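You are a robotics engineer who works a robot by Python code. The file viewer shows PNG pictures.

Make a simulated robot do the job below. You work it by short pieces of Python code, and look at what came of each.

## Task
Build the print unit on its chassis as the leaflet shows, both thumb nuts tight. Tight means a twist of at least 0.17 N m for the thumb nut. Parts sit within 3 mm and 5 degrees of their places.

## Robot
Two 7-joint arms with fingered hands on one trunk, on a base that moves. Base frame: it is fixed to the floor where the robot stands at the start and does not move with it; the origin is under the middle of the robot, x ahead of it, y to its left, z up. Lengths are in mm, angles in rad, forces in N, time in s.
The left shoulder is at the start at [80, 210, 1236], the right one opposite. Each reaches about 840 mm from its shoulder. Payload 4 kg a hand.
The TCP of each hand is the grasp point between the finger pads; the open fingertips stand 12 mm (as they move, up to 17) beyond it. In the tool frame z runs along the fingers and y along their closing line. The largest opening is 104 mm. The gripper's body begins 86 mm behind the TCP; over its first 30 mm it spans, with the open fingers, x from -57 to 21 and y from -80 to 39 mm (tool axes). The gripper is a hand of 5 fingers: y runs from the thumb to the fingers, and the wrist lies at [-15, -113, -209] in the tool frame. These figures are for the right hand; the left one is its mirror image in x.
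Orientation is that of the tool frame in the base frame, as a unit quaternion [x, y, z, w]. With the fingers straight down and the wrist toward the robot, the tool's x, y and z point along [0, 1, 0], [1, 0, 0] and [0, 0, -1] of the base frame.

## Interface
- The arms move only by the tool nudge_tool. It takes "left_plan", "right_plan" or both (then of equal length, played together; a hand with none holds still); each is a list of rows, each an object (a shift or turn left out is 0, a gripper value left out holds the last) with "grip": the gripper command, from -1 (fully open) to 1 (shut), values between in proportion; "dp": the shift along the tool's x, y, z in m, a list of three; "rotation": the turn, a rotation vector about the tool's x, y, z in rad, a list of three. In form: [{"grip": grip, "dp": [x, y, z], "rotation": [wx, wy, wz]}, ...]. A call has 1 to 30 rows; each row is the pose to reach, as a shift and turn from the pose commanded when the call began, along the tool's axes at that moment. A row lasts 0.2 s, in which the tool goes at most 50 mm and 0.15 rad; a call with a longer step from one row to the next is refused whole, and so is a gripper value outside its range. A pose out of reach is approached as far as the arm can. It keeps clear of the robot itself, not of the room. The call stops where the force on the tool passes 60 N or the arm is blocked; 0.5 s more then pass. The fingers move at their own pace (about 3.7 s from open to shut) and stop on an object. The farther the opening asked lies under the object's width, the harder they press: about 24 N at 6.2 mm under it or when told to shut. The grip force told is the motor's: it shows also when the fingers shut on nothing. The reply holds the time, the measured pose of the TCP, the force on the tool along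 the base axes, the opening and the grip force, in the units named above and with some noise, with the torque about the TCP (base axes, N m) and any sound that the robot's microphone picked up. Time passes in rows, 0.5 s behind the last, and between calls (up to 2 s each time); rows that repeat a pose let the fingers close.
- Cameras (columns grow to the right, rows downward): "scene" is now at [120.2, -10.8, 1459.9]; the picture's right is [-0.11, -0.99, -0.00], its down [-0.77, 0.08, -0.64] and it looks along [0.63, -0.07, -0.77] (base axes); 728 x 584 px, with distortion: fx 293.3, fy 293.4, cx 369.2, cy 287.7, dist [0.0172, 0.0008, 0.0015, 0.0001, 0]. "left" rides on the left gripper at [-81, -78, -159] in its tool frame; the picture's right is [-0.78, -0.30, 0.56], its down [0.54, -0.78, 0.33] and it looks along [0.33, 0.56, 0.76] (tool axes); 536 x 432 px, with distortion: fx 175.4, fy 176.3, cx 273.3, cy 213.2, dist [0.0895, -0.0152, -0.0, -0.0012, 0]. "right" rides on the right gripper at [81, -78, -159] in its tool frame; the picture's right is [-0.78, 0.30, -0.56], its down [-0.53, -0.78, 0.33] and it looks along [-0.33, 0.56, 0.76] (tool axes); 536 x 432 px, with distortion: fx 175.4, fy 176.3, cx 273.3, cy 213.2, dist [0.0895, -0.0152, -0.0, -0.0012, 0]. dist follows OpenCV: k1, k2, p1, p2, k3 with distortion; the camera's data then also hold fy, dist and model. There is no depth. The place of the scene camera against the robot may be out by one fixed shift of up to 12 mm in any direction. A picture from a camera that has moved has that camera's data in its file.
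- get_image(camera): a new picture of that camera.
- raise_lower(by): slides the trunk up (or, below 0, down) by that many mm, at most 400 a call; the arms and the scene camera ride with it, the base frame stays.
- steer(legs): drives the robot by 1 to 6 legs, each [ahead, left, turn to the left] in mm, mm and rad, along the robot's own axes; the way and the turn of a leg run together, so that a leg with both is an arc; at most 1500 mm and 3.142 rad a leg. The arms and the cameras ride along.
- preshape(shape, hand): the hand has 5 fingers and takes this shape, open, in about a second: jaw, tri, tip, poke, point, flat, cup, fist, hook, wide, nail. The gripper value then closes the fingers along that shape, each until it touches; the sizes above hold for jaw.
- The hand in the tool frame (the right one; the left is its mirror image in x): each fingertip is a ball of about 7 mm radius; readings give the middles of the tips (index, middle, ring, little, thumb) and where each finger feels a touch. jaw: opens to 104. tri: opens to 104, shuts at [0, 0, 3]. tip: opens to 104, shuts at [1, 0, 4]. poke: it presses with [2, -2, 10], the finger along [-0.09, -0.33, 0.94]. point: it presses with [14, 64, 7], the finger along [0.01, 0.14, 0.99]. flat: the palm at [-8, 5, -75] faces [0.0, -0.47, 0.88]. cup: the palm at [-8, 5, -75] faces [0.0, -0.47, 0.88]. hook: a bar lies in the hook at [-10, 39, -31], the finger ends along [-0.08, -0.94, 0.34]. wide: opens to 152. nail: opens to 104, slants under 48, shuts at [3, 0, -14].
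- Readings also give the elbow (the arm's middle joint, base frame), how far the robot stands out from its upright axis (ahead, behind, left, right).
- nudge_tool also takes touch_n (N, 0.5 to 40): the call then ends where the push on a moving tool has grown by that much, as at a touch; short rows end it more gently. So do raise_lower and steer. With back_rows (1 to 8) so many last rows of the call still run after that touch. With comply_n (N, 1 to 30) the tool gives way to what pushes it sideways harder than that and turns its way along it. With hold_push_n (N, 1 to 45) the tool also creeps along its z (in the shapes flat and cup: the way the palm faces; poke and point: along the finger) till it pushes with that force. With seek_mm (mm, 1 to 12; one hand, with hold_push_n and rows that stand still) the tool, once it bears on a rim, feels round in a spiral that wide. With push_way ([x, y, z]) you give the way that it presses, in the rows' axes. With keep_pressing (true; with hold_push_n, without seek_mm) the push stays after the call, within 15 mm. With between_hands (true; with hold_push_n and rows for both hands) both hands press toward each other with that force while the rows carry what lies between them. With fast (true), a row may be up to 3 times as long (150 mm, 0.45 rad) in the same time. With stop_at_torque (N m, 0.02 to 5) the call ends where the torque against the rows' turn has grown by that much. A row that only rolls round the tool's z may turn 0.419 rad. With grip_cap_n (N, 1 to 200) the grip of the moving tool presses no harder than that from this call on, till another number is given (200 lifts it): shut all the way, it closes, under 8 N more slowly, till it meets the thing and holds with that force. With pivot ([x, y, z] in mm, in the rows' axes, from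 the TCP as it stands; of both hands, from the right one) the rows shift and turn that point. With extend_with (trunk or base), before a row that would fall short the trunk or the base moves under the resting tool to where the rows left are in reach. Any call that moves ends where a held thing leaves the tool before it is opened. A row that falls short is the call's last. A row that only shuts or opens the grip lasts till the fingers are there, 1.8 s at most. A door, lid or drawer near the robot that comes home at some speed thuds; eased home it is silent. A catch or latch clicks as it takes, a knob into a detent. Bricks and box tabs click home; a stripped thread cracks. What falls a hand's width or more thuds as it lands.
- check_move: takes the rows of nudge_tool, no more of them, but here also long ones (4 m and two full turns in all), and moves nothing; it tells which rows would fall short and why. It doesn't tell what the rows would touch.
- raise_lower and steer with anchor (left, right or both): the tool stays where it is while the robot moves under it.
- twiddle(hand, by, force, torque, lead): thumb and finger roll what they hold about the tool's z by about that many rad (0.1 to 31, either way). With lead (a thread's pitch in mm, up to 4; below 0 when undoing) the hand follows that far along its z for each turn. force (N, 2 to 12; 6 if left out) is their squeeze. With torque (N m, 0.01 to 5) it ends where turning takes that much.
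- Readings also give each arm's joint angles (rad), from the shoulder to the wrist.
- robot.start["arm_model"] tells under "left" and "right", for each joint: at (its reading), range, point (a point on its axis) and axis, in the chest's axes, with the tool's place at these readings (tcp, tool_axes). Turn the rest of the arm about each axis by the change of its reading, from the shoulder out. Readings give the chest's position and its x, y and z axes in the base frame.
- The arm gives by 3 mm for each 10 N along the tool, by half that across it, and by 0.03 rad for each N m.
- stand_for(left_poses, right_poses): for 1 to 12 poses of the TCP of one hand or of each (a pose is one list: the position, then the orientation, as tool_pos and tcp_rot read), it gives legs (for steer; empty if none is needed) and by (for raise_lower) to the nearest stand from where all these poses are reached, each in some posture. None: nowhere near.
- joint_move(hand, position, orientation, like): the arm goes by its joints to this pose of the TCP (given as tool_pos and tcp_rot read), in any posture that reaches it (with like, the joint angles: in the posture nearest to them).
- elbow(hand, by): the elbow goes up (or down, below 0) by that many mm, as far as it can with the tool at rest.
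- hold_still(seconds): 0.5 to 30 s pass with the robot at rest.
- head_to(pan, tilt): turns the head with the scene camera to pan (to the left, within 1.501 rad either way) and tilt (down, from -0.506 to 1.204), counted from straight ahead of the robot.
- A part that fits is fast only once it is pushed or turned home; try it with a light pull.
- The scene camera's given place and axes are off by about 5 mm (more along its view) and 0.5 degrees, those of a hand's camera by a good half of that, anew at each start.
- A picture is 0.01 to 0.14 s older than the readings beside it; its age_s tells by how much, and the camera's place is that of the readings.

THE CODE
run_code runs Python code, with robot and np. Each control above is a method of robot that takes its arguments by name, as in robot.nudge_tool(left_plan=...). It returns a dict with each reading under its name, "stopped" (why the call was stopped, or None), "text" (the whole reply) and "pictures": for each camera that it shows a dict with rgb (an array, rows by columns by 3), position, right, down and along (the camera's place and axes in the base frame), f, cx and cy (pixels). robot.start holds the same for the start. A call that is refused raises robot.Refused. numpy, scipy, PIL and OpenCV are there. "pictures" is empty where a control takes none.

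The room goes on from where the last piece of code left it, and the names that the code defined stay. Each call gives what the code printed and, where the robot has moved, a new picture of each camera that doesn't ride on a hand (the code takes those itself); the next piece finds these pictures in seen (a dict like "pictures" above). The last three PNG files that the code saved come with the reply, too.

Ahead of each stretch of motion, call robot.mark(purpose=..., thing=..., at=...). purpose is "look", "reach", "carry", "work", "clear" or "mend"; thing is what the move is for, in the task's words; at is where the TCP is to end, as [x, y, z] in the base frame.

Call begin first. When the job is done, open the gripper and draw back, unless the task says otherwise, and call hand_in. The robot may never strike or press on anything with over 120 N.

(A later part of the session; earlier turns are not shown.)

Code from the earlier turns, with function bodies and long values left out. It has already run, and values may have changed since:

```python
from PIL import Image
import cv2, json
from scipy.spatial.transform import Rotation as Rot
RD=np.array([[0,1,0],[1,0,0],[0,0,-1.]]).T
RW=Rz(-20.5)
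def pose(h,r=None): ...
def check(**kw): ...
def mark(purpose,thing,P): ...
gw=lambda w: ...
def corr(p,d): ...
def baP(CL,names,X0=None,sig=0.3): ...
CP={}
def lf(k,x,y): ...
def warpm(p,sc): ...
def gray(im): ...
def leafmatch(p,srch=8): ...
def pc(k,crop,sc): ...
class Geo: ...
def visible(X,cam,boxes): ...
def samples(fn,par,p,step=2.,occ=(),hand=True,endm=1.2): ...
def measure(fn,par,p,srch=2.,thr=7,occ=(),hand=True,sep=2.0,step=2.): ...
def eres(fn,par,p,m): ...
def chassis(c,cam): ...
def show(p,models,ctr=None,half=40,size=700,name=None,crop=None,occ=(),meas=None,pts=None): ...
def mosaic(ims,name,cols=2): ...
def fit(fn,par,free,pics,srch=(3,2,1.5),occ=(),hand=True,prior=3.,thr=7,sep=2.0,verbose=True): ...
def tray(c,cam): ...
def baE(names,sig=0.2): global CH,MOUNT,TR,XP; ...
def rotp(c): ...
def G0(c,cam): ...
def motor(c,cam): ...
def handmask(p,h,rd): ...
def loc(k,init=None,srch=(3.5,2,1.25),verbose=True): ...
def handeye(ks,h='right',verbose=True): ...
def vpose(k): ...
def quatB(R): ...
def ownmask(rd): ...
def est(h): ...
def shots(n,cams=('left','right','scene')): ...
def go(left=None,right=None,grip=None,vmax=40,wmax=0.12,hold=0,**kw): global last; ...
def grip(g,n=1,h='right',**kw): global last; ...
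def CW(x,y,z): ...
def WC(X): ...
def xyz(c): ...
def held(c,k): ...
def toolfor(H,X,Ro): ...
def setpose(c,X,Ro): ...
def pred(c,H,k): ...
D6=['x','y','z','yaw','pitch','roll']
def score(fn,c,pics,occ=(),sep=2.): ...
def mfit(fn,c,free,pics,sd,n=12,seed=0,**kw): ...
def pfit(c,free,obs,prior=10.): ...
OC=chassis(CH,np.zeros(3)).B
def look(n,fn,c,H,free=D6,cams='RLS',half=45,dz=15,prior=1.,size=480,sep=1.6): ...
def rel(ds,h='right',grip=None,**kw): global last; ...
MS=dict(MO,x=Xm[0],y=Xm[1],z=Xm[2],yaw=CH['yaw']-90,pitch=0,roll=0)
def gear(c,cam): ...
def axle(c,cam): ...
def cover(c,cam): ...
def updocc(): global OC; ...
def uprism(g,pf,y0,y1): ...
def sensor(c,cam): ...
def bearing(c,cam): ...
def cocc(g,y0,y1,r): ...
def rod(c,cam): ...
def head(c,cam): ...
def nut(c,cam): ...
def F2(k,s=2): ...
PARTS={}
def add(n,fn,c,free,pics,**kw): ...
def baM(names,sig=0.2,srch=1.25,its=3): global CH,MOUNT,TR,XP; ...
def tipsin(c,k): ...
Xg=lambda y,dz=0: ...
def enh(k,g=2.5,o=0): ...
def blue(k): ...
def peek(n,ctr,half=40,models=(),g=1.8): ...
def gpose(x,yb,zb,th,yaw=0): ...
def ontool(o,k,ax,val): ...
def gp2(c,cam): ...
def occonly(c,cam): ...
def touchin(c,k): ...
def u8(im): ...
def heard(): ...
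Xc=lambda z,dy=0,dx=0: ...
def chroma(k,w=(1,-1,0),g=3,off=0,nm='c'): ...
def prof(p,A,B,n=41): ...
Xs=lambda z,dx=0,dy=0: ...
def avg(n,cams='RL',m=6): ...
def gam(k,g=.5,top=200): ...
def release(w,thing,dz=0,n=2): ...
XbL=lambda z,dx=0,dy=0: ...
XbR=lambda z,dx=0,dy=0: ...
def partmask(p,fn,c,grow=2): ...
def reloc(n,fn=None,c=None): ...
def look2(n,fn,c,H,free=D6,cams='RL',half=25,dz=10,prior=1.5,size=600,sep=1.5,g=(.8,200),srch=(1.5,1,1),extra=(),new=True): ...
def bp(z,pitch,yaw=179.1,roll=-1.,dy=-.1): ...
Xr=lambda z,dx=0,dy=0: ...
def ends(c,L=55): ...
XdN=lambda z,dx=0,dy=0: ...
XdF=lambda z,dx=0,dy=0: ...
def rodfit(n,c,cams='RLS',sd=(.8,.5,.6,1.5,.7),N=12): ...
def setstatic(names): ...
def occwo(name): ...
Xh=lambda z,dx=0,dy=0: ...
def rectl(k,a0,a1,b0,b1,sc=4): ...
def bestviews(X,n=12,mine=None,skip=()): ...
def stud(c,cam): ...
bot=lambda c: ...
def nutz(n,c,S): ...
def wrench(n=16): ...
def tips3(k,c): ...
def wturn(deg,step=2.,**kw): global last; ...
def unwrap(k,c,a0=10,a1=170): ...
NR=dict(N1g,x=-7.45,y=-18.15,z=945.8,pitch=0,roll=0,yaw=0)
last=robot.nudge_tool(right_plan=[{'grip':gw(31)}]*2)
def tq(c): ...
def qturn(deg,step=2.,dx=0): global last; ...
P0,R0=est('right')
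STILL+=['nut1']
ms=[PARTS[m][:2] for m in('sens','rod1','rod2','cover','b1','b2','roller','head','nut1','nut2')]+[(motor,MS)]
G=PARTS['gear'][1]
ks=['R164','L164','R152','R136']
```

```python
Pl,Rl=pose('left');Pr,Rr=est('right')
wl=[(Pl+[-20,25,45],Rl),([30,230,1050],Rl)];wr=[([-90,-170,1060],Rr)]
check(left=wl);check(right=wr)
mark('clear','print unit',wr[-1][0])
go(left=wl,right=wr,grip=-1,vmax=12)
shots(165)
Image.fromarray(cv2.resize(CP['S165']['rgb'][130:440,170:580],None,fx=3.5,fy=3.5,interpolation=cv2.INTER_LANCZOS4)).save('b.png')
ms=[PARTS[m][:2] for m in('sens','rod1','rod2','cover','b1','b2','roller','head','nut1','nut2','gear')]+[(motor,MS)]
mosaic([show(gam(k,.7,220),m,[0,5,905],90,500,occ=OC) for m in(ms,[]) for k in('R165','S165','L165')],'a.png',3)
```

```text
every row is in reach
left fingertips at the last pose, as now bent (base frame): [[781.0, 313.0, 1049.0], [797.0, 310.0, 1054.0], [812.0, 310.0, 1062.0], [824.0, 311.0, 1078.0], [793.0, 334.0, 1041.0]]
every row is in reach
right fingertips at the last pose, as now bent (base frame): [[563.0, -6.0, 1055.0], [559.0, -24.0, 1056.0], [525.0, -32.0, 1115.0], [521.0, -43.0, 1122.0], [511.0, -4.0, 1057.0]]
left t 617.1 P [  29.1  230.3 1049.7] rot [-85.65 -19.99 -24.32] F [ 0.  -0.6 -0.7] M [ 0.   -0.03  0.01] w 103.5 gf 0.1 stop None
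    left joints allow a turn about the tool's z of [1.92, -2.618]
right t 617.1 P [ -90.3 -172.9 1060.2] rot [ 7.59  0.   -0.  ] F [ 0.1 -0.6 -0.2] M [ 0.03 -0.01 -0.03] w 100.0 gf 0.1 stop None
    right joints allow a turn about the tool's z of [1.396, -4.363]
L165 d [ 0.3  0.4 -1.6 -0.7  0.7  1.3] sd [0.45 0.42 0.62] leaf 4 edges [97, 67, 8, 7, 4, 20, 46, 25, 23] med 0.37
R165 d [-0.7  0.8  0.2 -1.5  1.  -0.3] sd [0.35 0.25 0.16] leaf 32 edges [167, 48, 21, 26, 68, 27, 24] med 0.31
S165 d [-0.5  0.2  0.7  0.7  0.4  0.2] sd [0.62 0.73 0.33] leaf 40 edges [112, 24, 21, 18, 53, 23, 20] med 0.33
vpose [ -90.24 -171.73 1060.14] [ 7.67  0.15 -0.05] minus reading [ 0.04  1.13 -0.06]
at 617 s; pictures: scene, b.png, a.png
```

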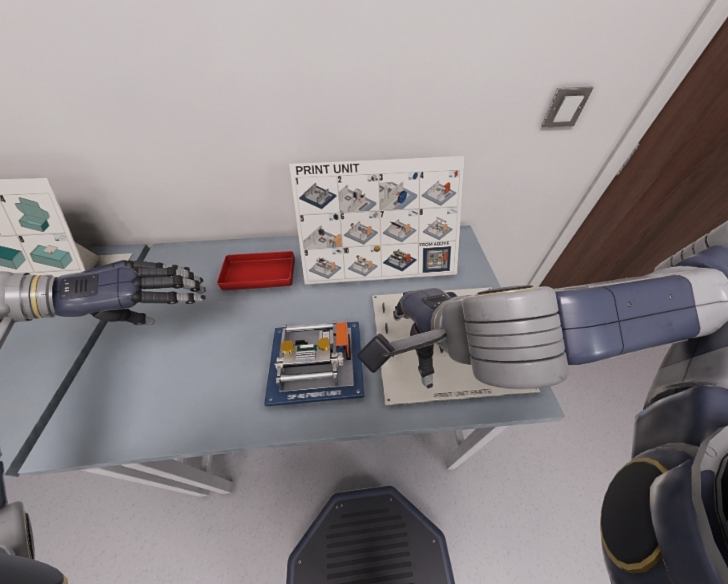

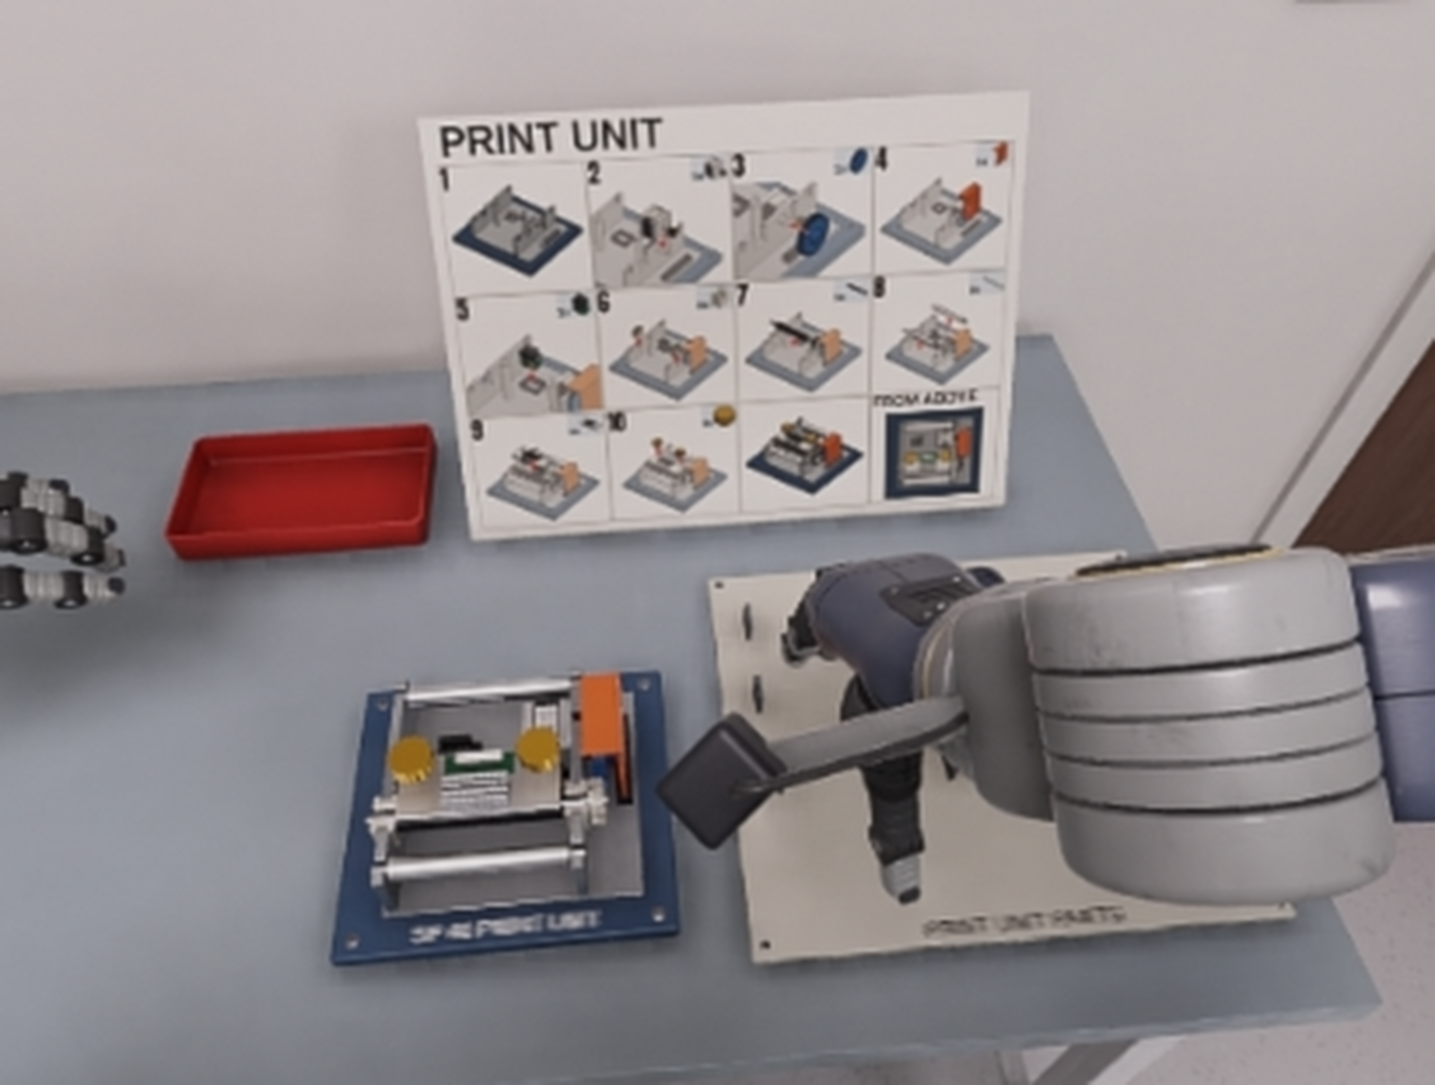

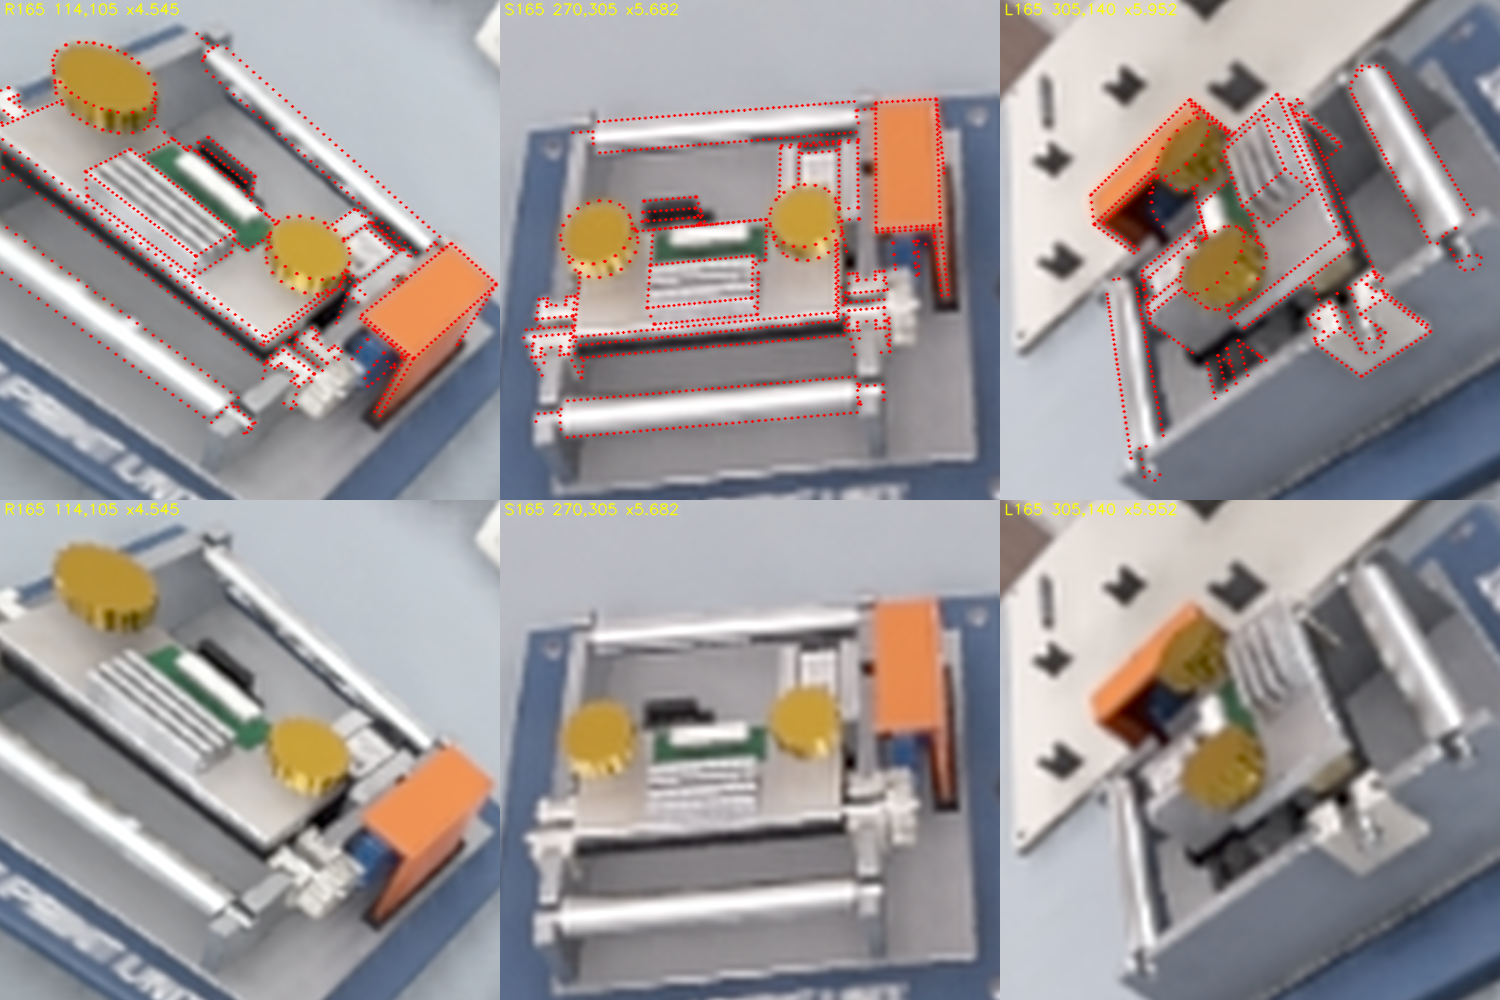

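Request:
hand_in()

```text
Handed in.
```

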